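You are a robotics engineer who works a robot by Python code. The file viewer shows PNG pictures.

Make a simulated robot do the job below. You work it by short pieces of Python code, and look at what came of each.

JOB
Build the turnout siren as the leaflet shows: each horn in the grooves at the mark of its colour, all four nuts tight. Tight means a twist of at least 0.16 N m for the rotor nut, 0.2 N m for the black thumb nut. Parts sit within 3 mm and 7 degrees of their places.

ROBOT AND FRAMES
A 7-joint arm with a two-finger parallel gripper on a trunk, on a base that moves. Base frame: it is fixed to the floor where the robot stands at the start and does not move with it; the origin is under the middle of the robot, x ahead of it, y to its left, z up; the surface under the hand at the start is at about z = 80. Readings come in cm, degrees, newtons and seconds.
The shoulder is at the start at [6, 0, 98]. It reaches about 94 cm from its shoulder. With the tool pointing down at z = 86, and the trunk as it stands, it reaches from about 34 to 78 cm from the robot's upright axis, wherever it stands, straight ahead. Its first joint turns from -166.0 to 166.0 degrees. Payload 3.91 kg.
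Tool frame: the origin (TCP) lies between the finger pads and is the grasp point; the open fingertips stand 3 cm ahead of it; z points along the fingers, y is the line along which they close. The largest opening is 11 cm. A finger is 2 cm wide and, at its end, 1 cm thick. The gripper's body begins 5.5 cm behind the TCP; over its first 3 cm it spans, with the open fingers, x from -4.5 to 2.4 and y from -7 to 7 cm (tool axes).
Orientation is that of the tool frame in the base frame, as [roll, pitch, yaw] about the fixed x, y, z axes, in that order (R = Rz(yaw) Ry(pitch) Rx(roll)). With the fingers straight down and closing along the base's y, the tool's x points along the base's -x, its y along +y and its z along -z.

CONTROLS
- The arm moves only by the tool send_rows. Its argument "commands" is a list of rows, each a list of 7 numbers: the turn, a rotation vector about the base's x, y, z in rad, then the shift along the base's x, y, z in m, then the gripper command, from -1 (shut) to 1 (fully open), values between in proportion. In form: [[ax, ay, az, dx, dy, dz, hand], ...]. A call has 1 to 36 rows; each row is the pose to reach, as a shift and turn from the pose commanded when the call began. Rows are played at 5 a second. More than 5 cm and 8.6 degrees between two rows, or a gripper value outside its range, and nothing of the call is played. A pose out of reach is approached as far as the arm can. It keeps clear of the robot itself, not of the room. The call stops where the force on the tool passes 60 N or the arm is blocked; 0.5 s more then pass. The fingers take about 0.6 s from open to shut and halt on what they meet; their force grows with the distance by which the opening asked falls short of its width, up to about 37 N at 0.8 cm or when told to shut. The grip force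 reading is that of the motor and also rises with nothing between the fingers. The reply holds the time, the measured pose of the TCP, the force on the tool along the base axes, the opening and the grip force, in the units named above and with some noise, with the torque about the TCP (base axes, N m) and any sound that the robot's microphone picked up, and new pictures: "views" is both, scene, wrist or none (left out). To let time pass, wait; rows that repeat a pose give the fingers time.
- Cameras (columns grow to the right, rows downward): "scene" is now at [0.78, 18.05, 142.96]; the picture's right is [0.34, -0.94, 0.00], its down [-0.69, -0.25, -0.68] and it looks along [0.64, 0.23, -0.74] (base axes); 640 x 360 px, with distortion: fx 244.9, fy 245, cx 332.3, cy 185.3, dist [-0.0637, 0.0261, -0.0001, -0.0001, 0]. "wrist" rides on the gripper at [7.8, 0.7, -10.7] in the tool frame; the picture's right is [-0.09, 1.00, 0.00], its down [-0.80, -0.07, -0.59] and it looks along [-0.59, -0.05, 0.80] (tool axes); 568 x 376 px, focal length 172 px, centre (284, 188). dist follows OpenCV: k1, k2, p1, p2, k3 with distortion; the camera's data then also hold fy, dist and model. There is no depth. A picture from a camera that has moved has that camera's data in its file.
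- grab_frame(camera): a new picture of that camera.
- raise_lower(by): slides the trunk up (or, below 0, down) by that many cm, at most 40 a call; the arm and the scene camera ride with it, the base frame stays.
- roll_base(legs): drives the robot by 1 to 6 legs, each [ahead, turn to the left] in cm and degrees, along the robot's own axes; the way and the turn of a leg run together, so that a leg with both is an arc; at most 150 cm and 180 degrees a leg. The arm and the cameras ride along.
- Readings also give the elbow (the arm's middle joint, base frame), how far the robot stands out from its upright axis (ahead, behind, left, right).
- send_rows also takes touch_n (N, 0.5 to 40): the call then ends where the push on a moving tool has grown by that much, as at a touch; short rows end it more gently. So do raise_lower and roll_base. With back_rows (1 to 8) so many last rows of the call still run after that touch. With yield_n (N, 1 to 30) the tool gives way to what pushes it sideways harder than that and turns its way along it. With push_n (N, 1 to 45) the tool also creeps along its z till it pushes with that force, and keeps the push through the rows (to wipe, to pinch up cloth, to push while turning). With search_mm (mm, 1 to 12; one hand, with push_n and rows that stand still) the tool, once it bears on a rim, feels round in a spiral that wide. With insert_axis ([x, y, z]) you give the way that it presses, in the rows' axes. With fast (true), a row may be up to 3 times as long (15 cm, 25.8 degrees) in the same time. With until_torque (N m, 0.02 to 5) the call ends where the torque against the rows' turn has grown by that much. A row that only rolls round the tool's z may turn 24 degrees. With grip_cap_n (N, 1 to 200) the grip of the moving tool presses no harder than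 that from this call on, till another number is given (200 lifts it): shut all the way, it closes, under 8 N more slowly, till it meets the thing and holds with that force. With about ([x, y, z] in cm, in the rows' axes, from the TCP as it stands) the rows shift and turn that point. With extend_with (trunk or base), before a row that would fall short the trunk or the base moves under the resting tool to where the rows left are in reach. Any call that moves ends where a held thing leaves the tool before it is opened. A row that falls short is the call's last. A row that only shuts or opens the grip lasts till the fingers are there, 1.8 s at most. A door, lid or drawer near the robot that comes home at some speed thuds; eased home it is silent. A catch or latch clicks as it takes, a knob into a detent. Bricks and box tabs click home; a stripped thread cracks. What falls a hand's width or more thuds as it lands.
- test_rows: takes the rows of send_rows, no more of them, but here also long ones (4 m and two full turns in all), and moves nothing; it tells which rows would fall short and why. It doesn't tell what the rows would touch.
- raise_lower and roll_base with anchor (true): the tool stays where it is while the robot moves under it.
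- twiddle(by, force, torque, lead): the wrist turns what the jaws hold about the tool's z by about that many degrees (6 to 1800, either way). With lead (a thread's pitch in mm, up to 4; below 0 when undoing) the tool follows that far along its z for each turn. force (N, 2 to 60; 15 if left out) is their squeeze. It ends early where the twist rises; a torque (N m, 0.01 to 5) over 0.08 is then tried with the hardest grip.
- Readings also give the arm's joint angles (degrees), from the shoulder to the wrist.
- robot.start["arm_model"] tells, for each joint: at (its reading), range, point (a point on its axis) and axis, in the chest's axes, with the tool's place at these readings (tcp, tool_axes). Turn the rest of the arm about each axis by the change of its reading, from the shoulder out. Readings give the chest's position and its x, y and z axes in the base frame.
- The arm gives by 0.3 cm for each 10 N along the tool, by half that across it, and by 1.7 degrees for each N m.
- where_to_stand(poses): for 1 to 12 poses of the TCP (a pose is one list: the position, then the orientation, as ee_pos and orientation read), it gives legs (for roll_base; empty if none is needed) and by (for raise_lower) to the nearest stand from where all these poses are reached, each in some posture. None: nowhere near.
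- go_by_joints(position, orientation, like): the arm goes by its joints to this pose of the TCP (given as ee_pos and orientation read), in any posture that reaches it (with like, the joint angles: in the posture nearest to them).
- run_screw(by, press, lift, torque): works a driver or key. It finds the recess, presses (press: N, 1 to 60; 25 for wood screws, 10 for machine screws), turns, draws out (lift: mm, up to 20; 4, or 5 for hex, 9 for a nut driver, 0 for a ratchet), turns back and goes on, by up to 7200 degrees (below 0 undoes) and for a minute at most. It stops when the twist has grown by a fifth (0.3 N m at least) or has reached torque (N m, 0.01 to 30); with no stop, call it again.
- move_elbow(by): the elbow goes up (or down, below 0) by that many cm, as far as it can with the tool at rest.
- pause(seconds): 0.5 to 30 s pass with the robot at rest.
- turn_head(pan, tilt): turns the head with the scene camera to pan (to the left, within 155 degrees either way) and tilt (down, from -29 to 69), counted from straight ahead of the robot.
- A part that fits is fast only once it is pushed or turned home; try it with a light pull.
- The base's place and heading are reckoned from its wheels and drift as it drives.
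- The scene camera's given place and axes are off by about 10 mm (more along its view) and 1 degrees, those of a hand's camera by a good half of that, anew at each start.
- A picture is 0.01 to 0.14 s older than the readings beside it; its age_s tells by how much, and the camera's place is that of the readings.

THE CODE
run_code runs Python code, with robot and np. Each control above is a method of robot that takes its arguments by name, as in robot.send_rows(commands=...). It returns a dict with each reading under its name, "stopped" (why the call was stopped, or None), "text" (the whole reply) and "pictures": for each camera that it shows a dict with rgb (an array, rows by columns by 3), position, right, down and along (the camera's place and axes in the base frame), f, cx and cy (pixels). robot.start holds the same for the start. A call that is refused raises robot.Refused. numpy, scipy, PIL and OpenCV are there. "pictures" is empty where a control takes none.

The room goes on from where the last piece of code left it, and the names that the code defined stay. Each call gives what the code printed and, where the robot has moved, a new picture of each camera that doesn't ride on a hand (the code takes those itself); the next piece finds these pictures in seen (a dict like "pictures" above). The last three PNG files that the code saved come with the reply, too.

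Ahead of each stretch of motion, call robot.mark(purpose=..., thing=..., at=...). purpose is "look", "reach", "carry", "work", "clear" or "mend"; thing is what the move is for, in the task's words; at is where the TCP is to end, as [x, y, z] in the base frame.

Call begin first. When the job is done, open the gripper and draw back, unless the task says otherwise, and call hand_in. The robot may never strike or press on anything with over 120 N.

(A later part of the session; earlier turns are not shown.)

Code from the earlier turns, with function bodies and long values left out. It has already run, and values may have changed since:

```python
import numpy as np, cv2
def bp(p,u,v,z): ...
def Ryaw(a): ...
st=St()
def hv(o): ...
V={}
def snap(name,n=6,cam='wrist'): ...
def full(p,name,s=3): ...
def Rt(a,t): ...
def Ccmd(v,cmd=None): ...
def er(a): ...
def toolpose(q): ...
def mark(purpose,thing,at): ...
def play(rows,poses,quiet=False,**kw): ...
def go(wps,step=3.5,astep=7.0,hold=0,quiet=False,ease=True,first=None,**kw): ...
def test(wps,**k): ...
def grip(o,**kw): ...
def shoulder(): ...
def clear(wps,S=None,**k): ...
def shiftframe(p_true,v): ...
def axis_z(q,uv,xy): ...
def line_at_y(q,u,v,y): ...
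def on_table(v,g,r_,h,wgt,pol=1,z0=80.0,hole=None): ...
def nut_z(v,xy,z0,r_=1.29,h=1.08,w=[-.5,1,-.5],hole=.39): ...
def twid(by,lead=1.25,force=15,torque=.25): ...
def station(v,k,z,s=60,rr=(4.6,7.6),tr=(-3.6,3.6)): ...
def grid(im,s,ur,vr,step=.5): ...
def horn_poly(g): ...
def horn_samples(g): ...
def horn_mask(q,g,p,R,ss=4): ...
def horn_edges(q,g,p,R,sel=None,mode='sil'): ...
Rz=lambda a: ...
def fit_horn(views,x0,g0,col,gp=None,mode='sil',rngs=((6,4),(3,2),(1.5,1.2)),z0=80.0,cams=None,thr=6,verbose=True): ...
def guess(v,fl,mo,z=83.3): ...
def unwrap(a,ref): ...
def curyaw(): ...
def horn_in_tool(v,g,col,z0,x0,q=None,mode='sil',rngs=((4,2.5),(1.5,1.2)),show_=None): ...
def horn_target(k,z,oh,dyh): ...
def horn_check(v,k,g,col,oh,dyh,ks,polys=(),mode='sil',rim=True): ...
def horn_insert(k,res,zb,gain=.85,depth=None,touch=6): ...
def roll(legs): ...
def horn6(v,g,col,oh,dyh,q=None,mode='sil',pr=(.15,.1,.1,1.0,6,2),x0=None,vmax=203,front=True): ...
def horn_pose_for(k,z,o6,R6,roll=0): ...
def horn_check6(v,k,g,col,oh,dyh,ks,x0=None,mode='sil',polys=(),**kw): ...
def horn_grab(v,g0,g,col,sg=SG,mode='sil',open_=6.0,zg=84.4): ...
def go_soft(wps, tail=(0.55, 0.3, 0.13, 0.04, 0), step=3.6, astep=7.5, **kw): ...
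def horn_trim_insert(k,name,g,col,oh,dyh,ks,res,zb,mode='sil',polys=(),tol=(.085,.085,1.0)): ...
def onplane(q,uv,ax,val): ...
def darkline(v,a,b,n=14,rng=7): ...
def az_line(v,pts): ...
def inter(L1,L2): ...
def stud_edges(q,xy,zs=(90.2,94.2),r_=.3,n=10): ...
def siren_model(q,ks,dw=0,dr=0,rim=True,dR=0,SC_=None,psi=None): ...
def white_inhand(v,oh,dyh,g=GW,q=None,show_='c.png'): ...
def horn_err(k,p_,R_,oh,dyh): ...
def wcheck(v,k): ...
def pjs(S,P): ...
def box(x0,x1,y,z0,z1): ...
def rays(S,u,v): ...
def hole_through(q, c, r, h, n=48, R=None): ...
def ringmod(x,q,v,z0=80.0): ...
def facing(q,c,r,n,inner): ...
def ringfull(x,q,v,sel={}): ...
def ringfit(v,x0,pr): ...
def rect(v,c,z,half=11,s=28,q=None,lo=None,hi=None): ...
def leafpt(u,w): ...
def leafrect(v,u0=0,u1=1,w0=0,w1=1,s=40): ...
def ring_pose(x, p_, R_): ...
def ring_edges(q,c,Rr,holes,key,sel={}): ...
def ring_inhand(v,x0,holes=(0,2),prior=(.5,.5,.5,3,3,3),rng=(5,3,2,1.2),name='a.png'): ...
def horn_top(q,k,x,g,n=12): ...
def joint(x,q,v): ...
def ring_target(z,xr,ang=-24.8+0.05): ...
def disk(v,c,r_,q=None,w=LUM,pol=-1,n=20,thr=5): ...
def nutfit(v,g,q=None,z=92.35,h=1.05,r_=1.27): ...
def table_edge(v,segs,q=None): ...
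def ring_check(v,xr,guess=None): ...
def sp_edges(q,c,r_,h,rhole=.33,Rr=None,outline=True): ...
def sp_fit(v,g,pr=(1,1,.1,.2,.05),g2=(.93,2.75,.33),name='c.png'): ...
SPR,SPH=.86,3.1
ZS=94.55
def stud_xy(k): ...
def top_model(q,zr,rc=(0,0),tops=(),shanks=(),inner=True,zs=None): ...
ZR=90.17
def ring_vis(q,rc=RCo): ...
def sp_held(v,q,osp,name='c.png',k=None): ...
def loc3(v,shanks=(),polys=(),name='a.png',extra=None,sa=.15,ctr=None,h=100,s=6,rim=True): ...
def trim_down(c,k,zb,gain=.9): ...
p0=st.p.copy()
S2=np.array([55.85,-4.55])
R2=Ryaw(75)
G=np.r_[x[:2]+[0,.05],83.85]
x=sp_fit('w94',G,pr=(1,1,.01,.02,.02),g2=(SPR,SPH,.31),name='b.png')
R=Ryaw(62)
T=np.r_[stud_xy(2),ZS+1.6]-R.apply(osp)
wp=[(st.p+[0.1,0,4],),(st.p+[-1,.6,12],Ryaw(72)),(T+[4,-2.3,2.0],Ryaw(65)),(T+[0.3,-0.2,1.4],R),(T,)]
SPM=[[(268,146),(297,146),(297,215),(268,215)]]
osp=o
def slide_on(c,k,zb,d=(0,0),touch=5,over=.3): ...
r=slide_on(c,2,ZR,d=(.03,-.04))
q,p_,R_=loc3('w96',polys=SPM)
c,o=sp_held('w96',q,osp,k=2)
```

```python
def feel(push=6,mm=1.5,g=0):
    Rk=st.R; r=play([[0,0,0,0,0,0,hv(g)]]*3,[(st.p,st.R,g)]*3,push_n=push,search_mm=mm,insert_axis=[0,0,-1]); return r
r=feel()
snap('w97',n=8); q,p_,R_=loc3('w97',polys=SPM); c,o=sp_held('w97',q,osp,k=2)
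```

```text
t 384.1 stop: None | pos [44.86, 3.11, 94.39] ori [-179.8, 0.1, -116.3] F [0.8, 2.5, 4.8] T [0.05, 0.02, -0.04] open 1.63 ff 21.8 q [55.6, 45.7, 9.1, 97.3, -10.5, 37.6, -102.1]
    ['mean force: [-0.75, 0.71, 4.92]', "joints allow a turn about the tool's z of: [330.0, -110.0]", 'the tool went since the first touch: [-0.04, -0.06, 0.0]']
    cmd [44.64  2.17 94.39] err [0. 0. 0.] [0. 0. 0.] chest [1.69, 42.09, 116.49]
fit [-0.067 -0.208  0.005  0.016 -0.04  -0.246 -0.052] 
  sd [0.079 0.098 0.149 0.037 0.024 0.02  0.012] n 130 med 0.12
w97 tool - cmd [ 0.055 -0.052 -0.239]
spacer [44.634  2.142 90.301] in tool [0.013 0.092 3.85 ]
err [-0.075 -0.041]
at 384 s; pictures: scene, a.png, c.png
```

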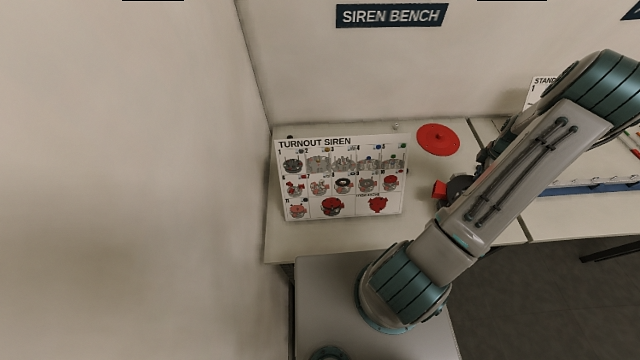

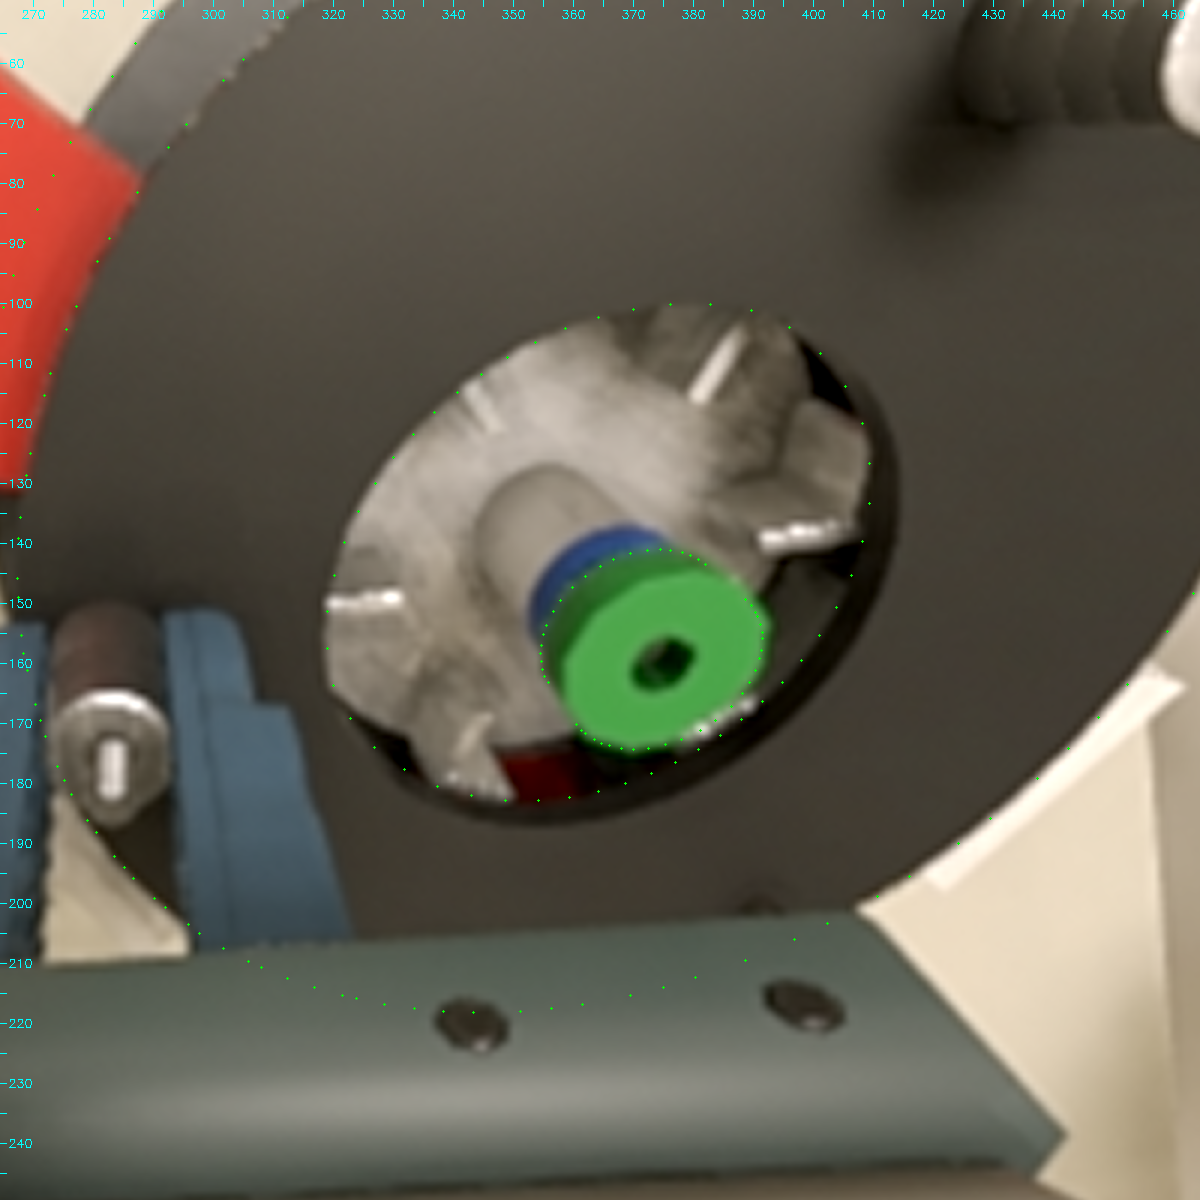

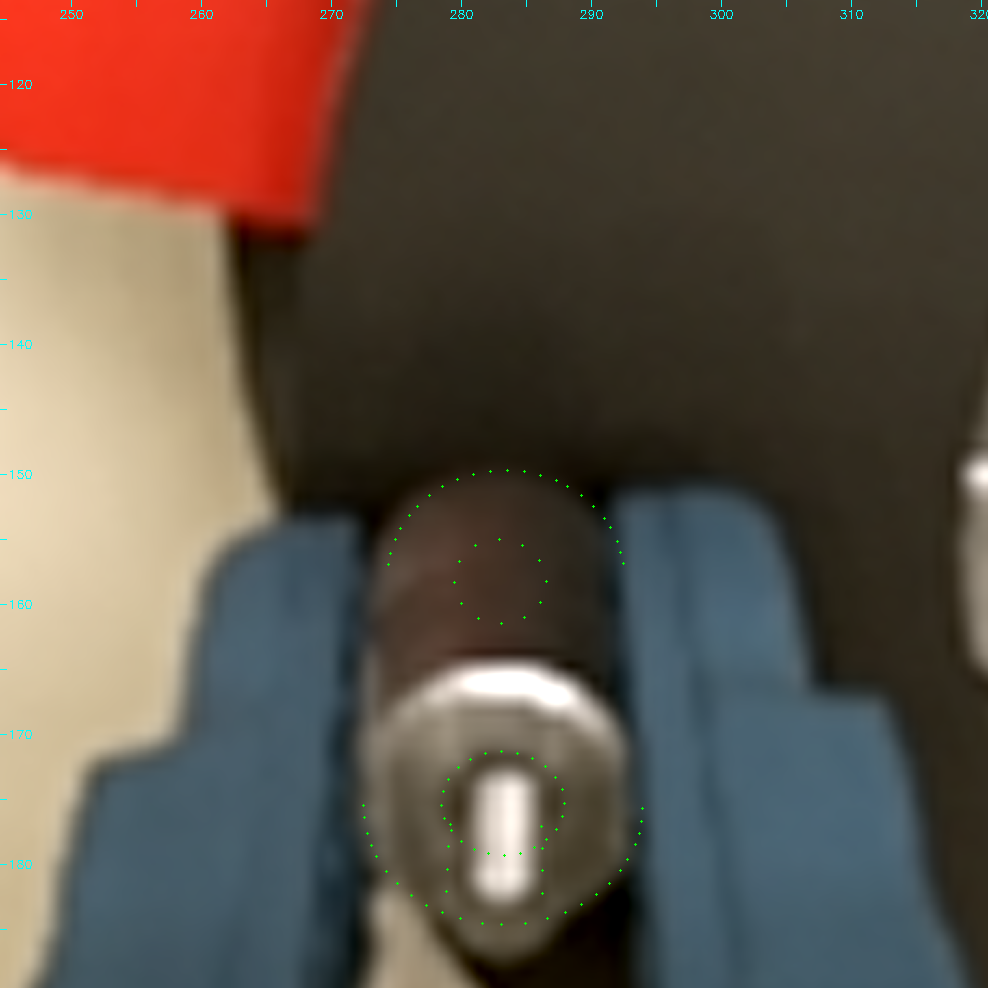

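```python
shiftframe(np.r_[p_[:2],st.p[2]],'w97'); st.R=st.R
p0=st.p.copy()
mark('clear','spacer',p0+[0,0,5.8])
r=go([(p0,None,2.8)],quiet=True)
r=go([(p0+[0,0,3],None,3.0),(p0+[0.2,0.2,5.8],Ryaw(60))],step=2.2,quiet=True); snap('w98')
mark('reach','spacer',[81,22,83.85])
r=roll([[6.5,0]]); print(st.p,shoulder())
snap('w99'); full(V['w99'],'b.png')
q,p_,R_=loc3('w99')
```

```text
t 387.8 stop: None | pos [51.29, 3.64, 99.92] ori [-179.7, -0.2, -120.6] F [-0.1, -0.5, 0.8] T [0.04, -0.02, 0.06] open 3.0 ff 0.0 q [55.4, 39.7, 9.1, 97.3, -8.6, 43.4, -99.0]
[1.72, 42.16, 2.7] -> [8.27, 42.51, 2.7]
[ 51.12620615   2.60146145 100.19      ] [ 14.22278226  41.77424847 116.4164    ]
fit [-0.045 -0.025 -0.002 -0.016 -0.065 -0.543 -0.063] 
  sd [0.09  0.083 0.149 0.038 0.039 0.032 0.016] n 138 med 0.12
w99 tool - cmd [-0.011 -0.074 -0.546]
at 388 s; pictures: scene, b.png, a.png
```

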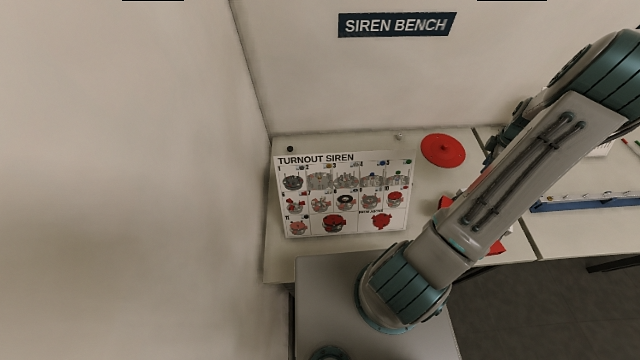

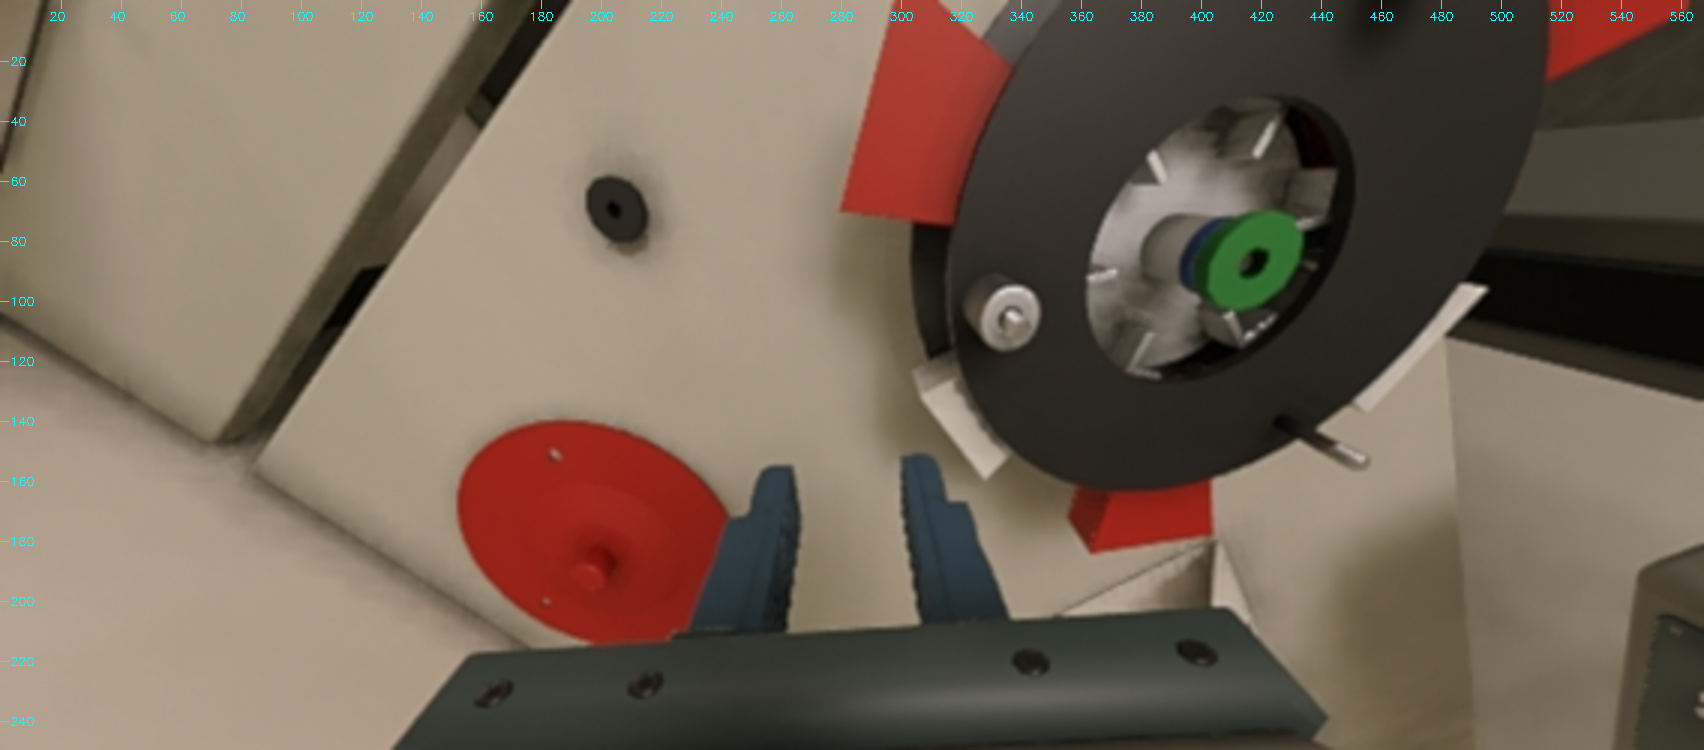

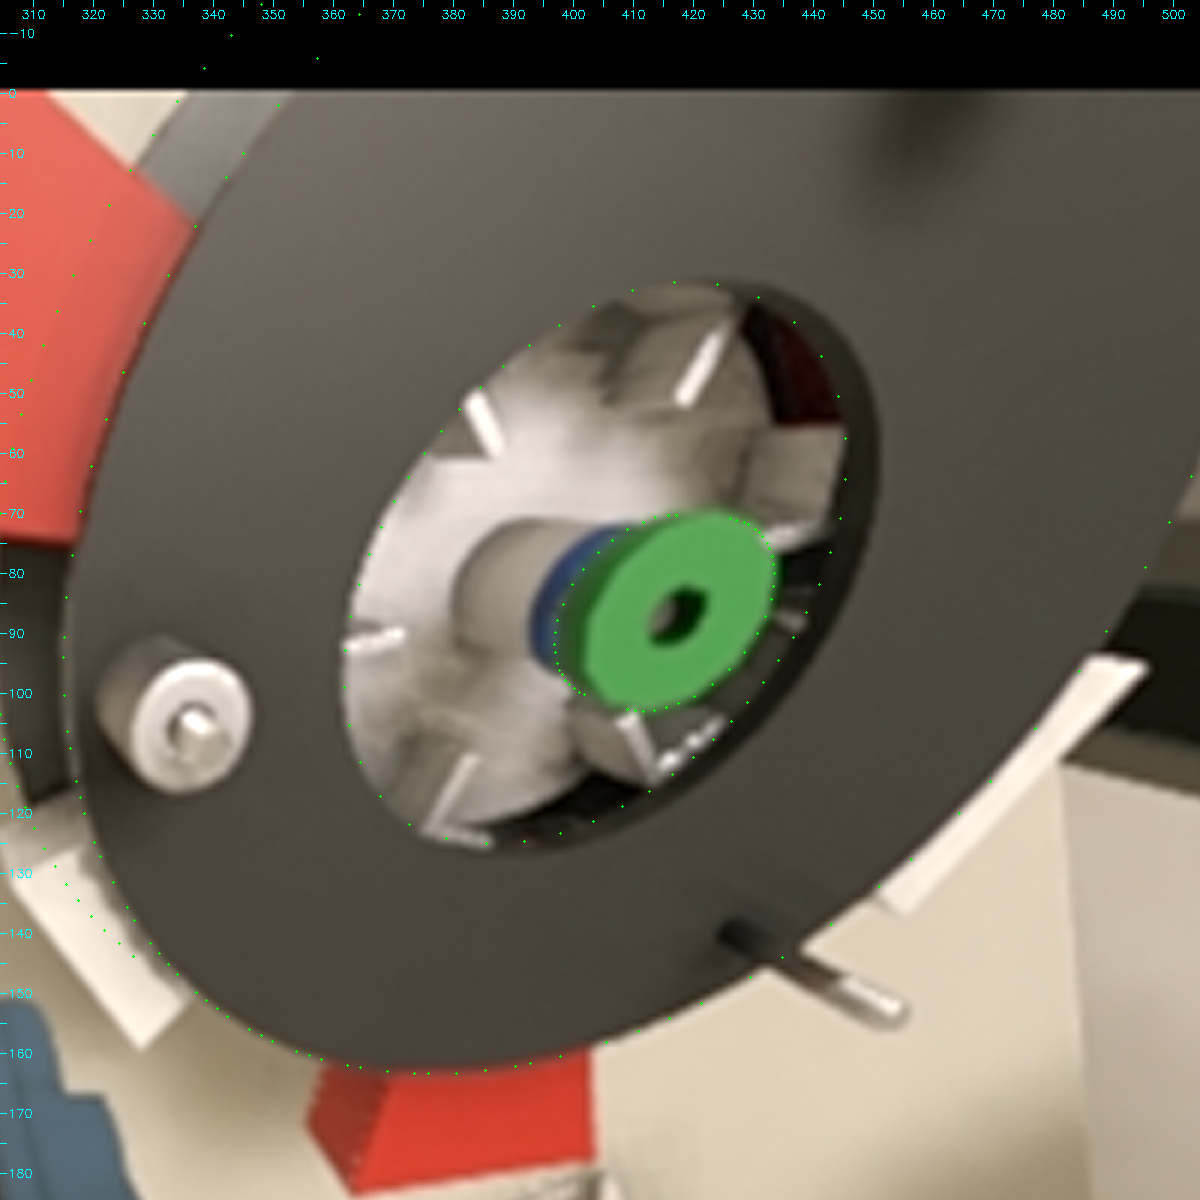

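```python
st.p[2]=99.88; shiftframe(np.r_[p_[:2],V['w99']['cmd'][0][2]],'w99')
R3=Rt(-14,7); S3=np.array([81.0,22.1,82.0]); G=S3-R3.apply([0,0,1.85]); print(G)
wp=[([60,7,99],Ryaw(36),3.6),([72,15,95],Rt(5,4)),(G+[-1.6,-0.4,6],R3),(G+[-0.6,0,3.8],)]
clear(wp+[(G,)],step=3.4); test(wp+[(G,)],step=3.4)
r=go(wp,step=3.4); print(r['elbow'])
snap('w100'); full(V['w100'],'b.png')
```

```text
[80.78123879 22.1545433  83.83621038]
14 rows; reach 54.4 68.0 {'leaflet': (10.4, 'fore', [81.0, 22.0, 84.0]), 'leftwall': (29.8, 'upper', [81.0, 22.0, 84.0]), 'backwall': (1.0, 'hand', [81.0, 22.0, 84.0])}
14 every row is in reach
t 390.8 stop: None | pos [80.06, 23.35, 87.68] ori [-179.9, 6.8, 166.4] F [0.4, 0.3, 0.2] T [-0.02, 0.01, 0.01] open 3.63 ff 0.0 q [14.9, 68.4, -8.1, 60.6, 10.6, 44.8, -8.4]
    ["joints allow a turn about the tool's z of: [200.0, -190.0]"]
    cmd [80.18 22.15 87.64] err [-0.16 -0.12  0.04] [-0.05  0.22 -0.01] chest [8.07, 42.29, 116.42]
[49.89, 34.23, 126.67]
at 391 s; pictures: scene, b.png
```

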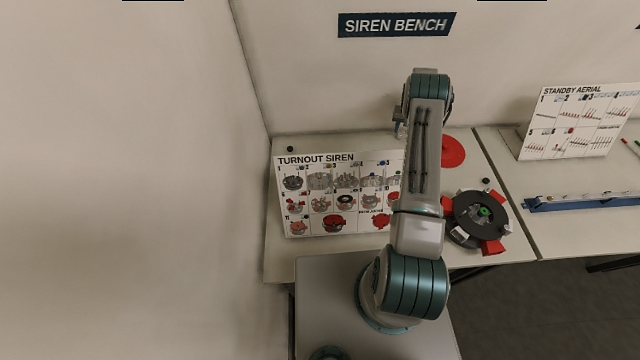

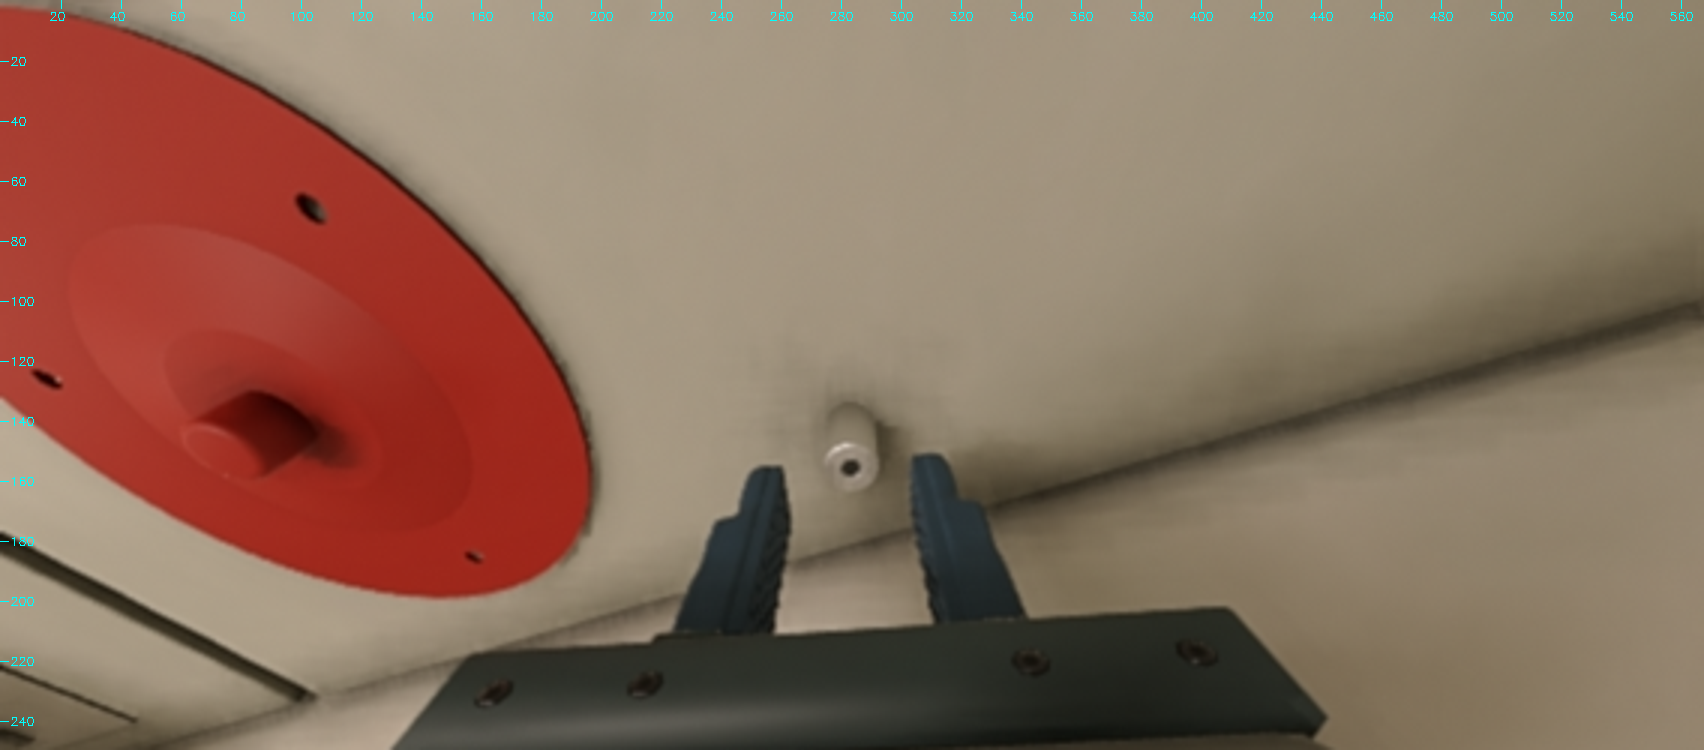

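```python
x=sp_fit('w100',bp(Ccmd('w100'),282.8,155,83.05),pr=(1,1,.03,.05,.02),g2=(SPR,SPH,.31))
S3=np.r_[x[:2],82.0]; G=S3-R3.apply([0,0,1.85]); print(G)
r=go([(G+[0,0,2.0],None,3.2),(G,)],step=.9,touch_n=5)
assert not r['stopped']
r=grip(0,grip_cap_n=25)
snap('w101'); x=sp_fit('w101',S3,pr=(1,1,.01,.02,.02),g2=(SPR,SPH,.31),name='b.png')
q=Ccmd('w101'); p_,R_=toolpose(q); osp=R_.inv().apply(np.r_[x[:2],80.-.12]+.12*np.tan(np.radians(35))*er(-14)-p_); print(osp)
R=Rt(42,7); T=np.r_[stud_xy(0),ZS+1.2+.2]-R.apply(osp)
mark('carry','spacer',T-[0,0,5.6])
wp=[(st.p+[-.6,0,4],),([73,19,95],Rt(-4,7)),([58,14.5,101.5],Rt(16,7)),(T+[5,0.3,2.2],Rt(37,7)),(T+[0.4,0,1.4],R),(T,)]
clear(wp,step=3.6); test(wp+[(T-[0,0,5.8],)],step=3.6)
r=go_soft(wp,step=3.6); print(r['elbow'])
snap('w102',n=8)
q,p_,R_=loc3('w102',polys=SPM); c,o=sp_held('w102',q,osp,k=0)
```

```text
fit [80.863 22.034  0.878  3.053  0.298] 
  sd [0.018 0.011 0.013 0.04  0.008] n 61 med 0.09
[80.64410122 22.08848889 83.83621038]
t 392.9 stop: None | pos [80.68, 23.27, 84.03] ori [-179.8, 6.9, 166.5] F [-0.4, -0.6, 0.6] T [-0.02, 0.0, -0.01] open 3.19 ff 0.0 q [15.1, 73.6, -7.8, 56.2, 10.7, 44.0, -8.1]
    ["joints allow a turn about the tool's z of: [200.0, -190.0]"]
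    cmd [80.64 22.09 83.84] err [-0.   -0.14  0.19] [-0.17  0.14  0.08] chest [8.07, 42.29, 116.42]
t 393.9 stop: None | pos [80.7, 23.27, 84.0] ori [-179.8, 6.9, 166.5] F [0.0, 0.1, 0.9] T [0.01, 0.02, 0.02] open 1.69 ff 22.4 q [15.1, 73.7, -7.8, 56.0, 10.7, 44.0, -8.1]
    ['mean force: [0.02, -0.22, 0.13]', "joints allow a turn about the tool's z of: [200.0, -190.0]"]
    cmd [80.64 22.09 83.84] err [ 0.02 -0.14  0.16] [-0.17  0.14  0.08] chest [8.06, 42.42, 116.37]
fit [80.711 22.098  0.857  3.08   0.309] 
  sd [0.013 0.007 0.008 0.021 0.006] n 65 med 0.11
[0.33608453 0.02528027 3.94465484]
16 rows; reach 37.4 67.4 {'leaflet': (8.3, 'hand', [55.0, 14.0, 102.0]), 'leftwall': (29.7, 'upper', [37.0, 13.0, 100.0]), 'backwall': (1.4, 'hand', [80.0, 22.0, 86.0])}
18 every row is in reach
t 398.4 stop: None | pos [37.16, 13.77, 99.83] ori [-179.7, 6.7, -137.7] F [0.3, 0.7, -0.3] T [0.0, 0.05, 0.01] open 1.69 ff 22.1 q [69.4, 23.2, 13.4, 131.0, 3.2, 27.0, -99.5]
    ["joints allow a turn about the tool's z of: [330.0, -140.0]"]
    cmd [37.01 12.85 99.91] err [ 0.05 -0.1  -0.08] [-0.42  0.02 -0.14] chest [8.06, 42.41, 116.37]
[22.01, 26.51, 149.7]
fit [-0.245  0.347 -0.005 -0.026  0.057 -0.144 -0.051] 
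  sd [0.083 0.104 0.15  0.036 0.036 0.024 0.016] n 141 med 0.11
w102 tool - cmd [-0.086  0.014 -0.208]
spacer [36.99  12.956 95.741] in tool [0.343 0.016 3.944]
err [-0.109 -0.014]
at 398 s; pictures: scene, b.png, a.png, c.png
```

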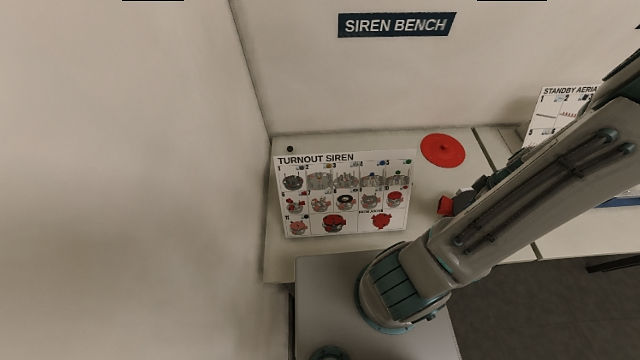

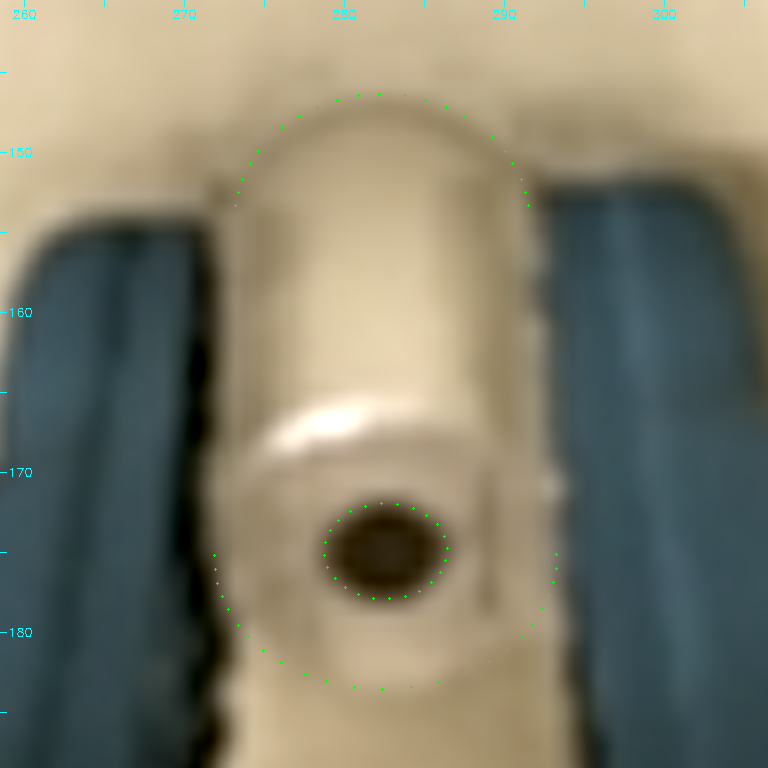

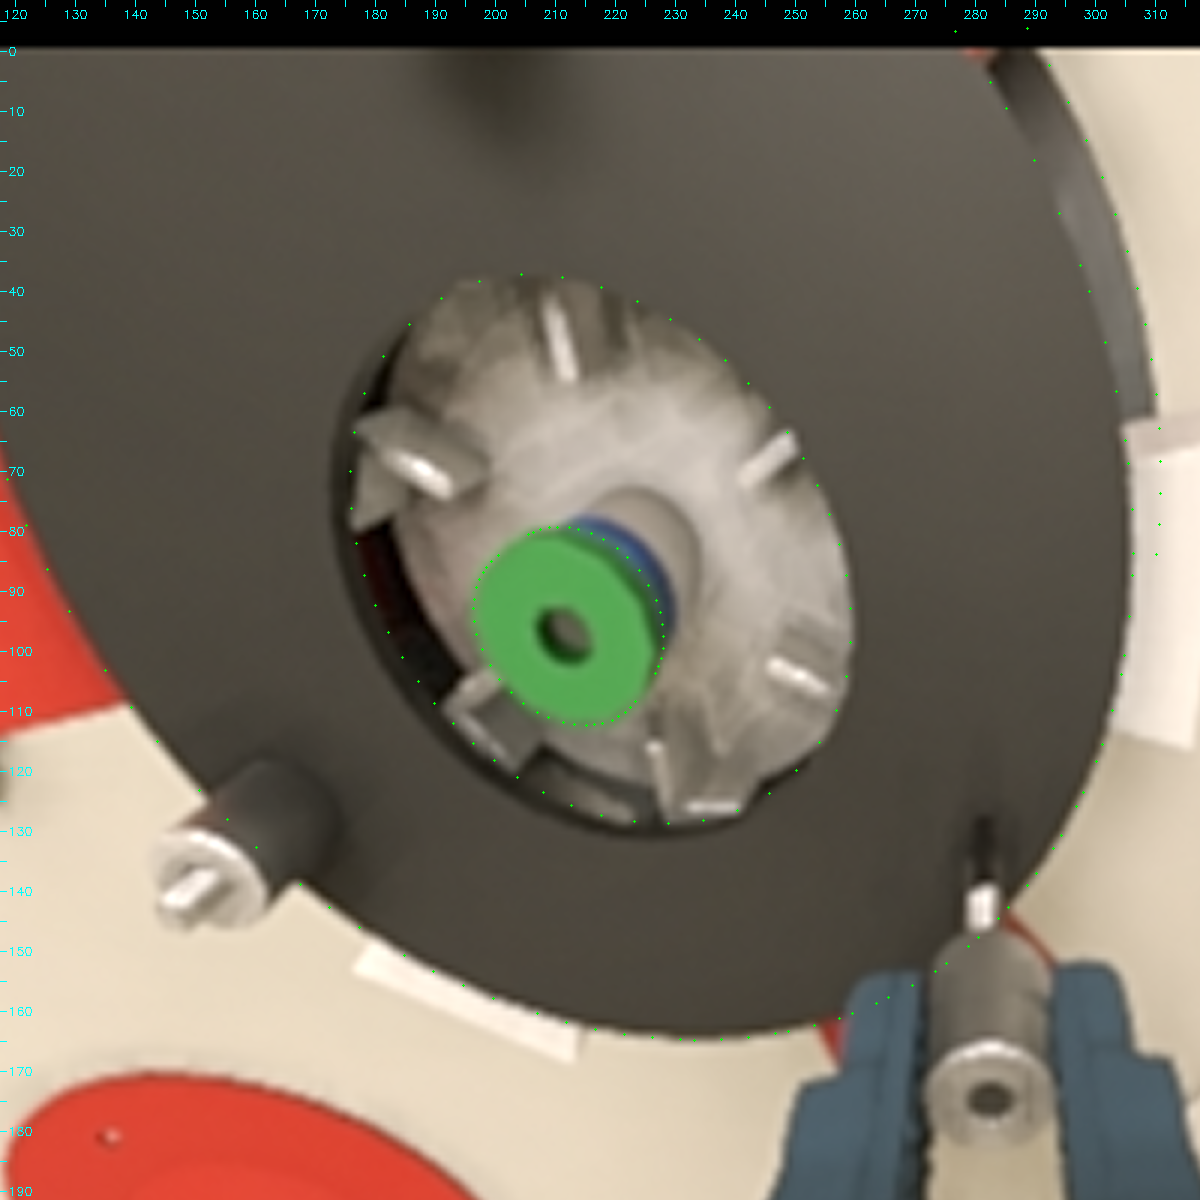

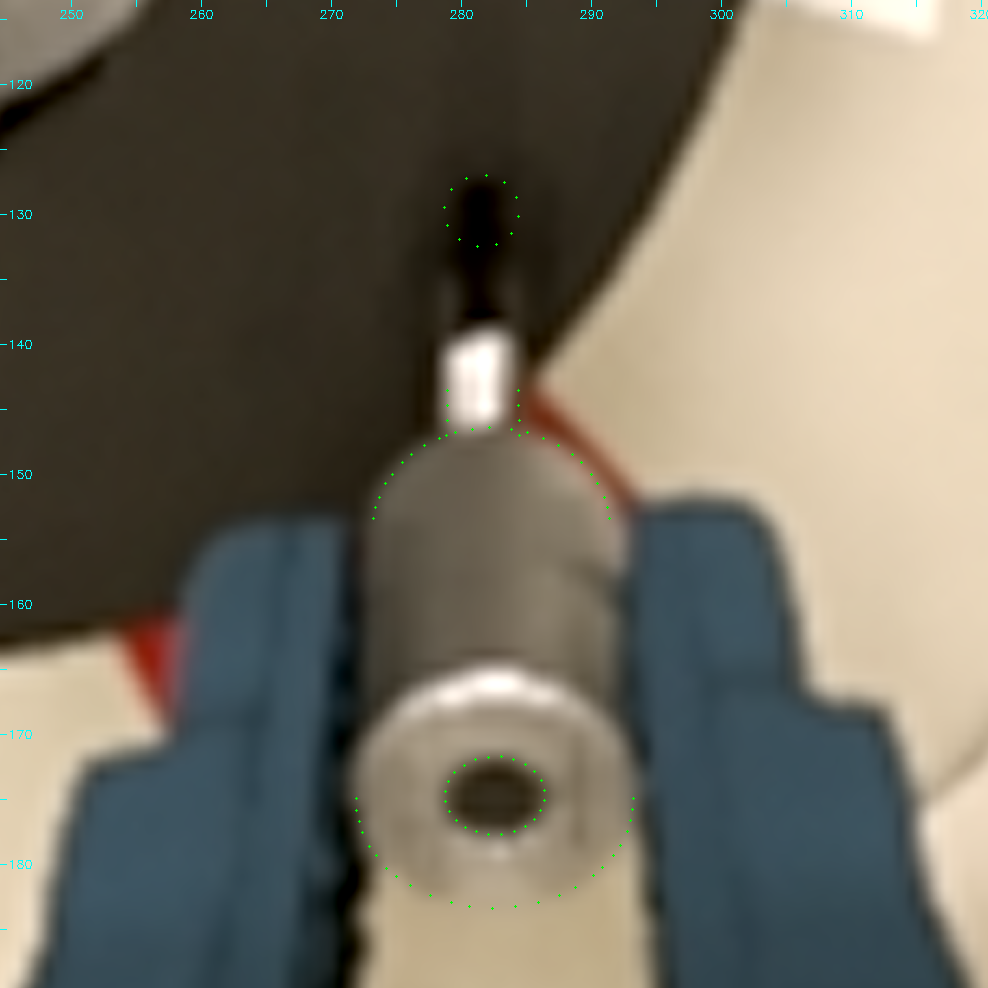

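```python
osp=o
r=trim_down(c,0,ZS+.35,gain=.9)
snap('w103',n=8); q,p_,R_=loc3('w103',polys=SPM,name=None); c,o=sp_held('w103',q,osp,k=0)
```

```text
fit [-0.185  0.394  0.001 -0.026 -0.002 -0.044 -0.053] 
  sd [0.079 0.1   0.149 0.033 0.034 0.022 0.016] n 132 med 0.1
w103 tool - cmd [-0.095 -0.035 -0.109]
spacer [37.084 12.927 94.999] in tool [0.335 0.013 3.945]
err [-0.015 -0.043]
at 399 s; pictures: scene, c.png
```

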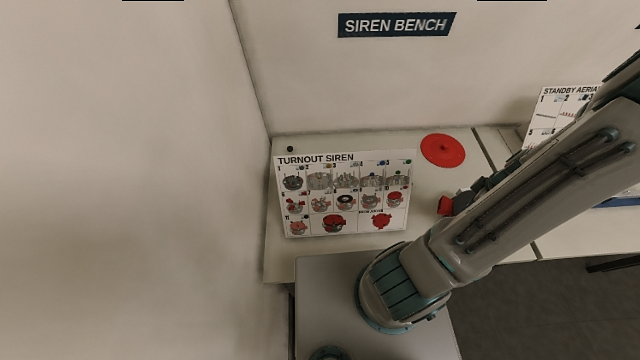

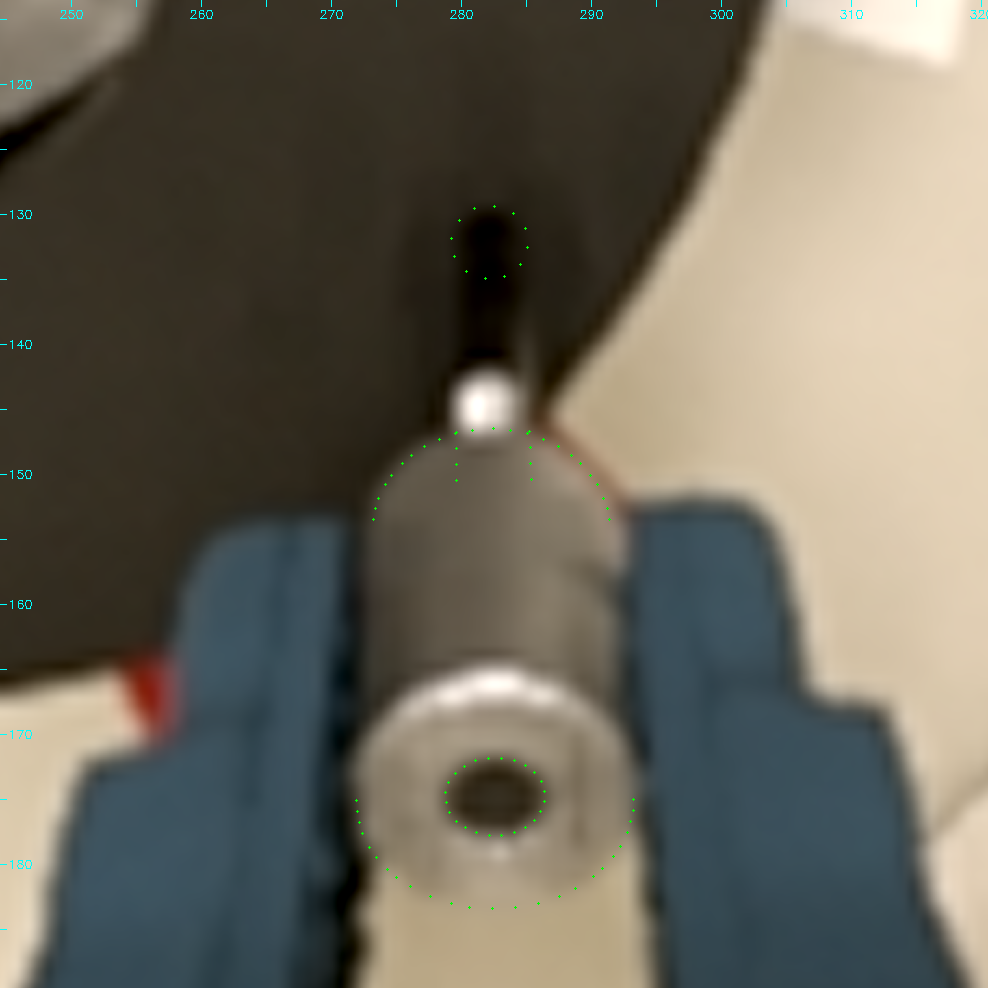

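```python
r=slide_on(c,0,ZR,d=(.025,.02),touch=8,over=.4)
snap('w104',n=8); q,p_,R_=loc3('w104',polys=SPM); c,o=sp_held('w104',q,osp,k=0)
```

```text
18 rows
t 401.7 stop: stopped in row 9: the force on the tool changed by as much as was asked; the commanded pose now lies on the row's line, as far along as the tool got | pos [37.25, 13.83, 97.56] ori [-179.7, 6.7, -137.7] F [-1.1, -0.6, 0.9] T [-0.02, -0.01, 0.0] open 1.69 ff 21.6 q [68.7, 26.8, 12.8, 131.3, 2.4, 23.2, -99.1]
    ["joints allow a turn about the tool's z of: [330.0, -140.0]", "stopped in row 9: the force on the tool changed by as much as was asked; the commanded pose now lies on the row's line, as far along as the tool got"]
    cmd [37.13 12.89 97.57] err [ 0.02 -0.07 -0.01] [-0.42  0.02 -0.14] chest [8.05, 42.42, 116.36]
fit [-0.235  0.364  0.004 -0.051  0.005 -0.221 -0.052] 
  sd [0.071 0.087 0.15  0.027 0.03  0.019 0.014] n 126 med 0.08
w104 tool - cmd [-0.115 -0.035 -0.287]
spacer [37.094 12.946 93.324] in tool [0.332 0.013 3.945]
err [-0.006 -0.025]
at 402 s; pictures: scene, a.png, c.png
```

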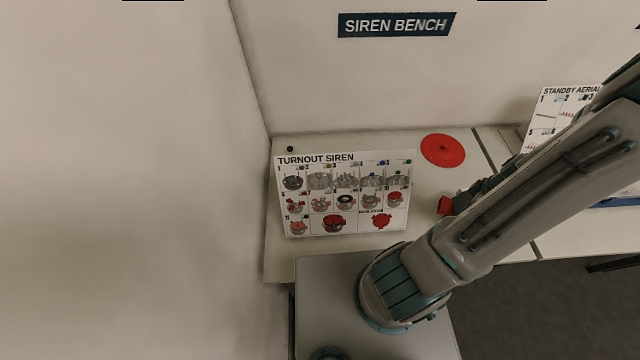

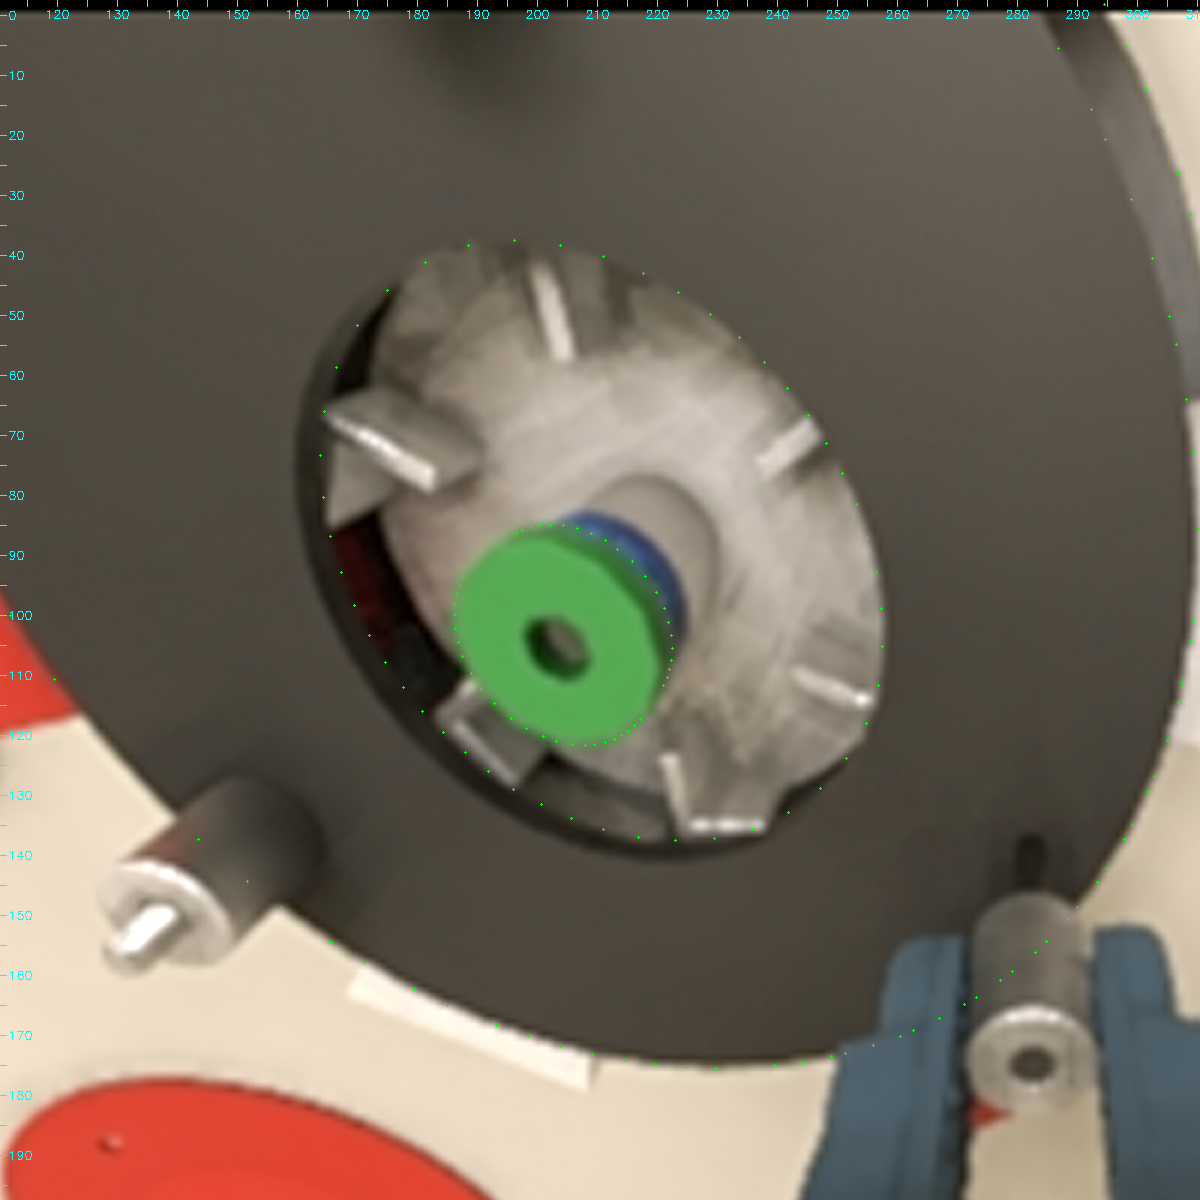

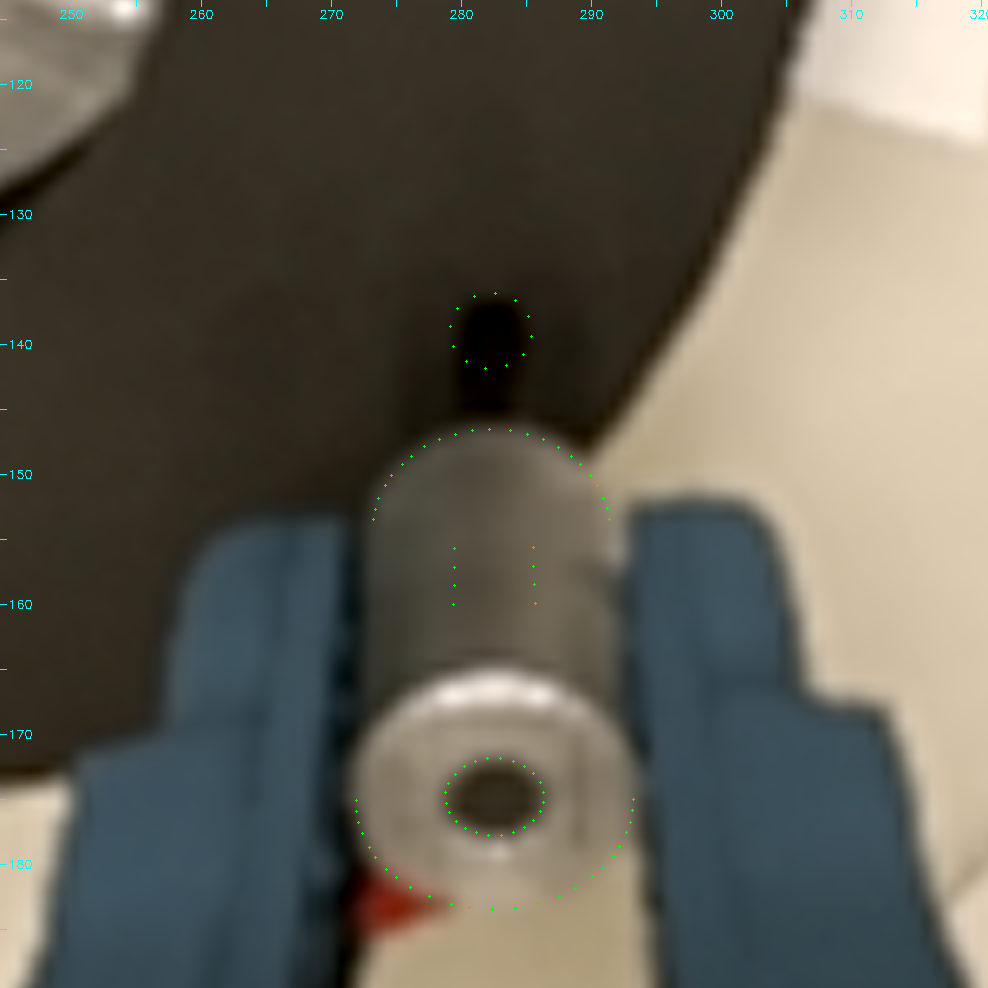

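```python
z0=st.p[2]; r=go([(st.p-[0,0,.5],)],step=.13,ease=False,touch_n=8,quiet=True); print(r['stopped'])
if not r['stopped']: r=go([(np.r_[st.p[:2],z0-(c[2]-ZR)-.3],)],step=.3,ease=False,touch_n=6)
snap('w105',n=8); q,p_,R_=loc3('w105',polys=SPM); c,o=sp_held('w105',q,osp,k=0)
```

```text
stopped in row 4: the force on the tool changed by as much as was asked; the commanded pose now lies on the row's line, as far along as the tool got
fit [-0.226  0.402  0.002 -0.052  0.026 -0.212 -0.056] 
  sd [0.072 0.089 0.149 0.027 0.03  0.02  0.015] n 126 med 0.1
w105 tool - cmd [-0.123 -0.014 -0.281]
spacer [37.084 12.969 93.323] in tool [0.331 0.013 3.945]
err [-0.015 -0.002]
at 403 s; pictures: scene, a.png, c.png
```

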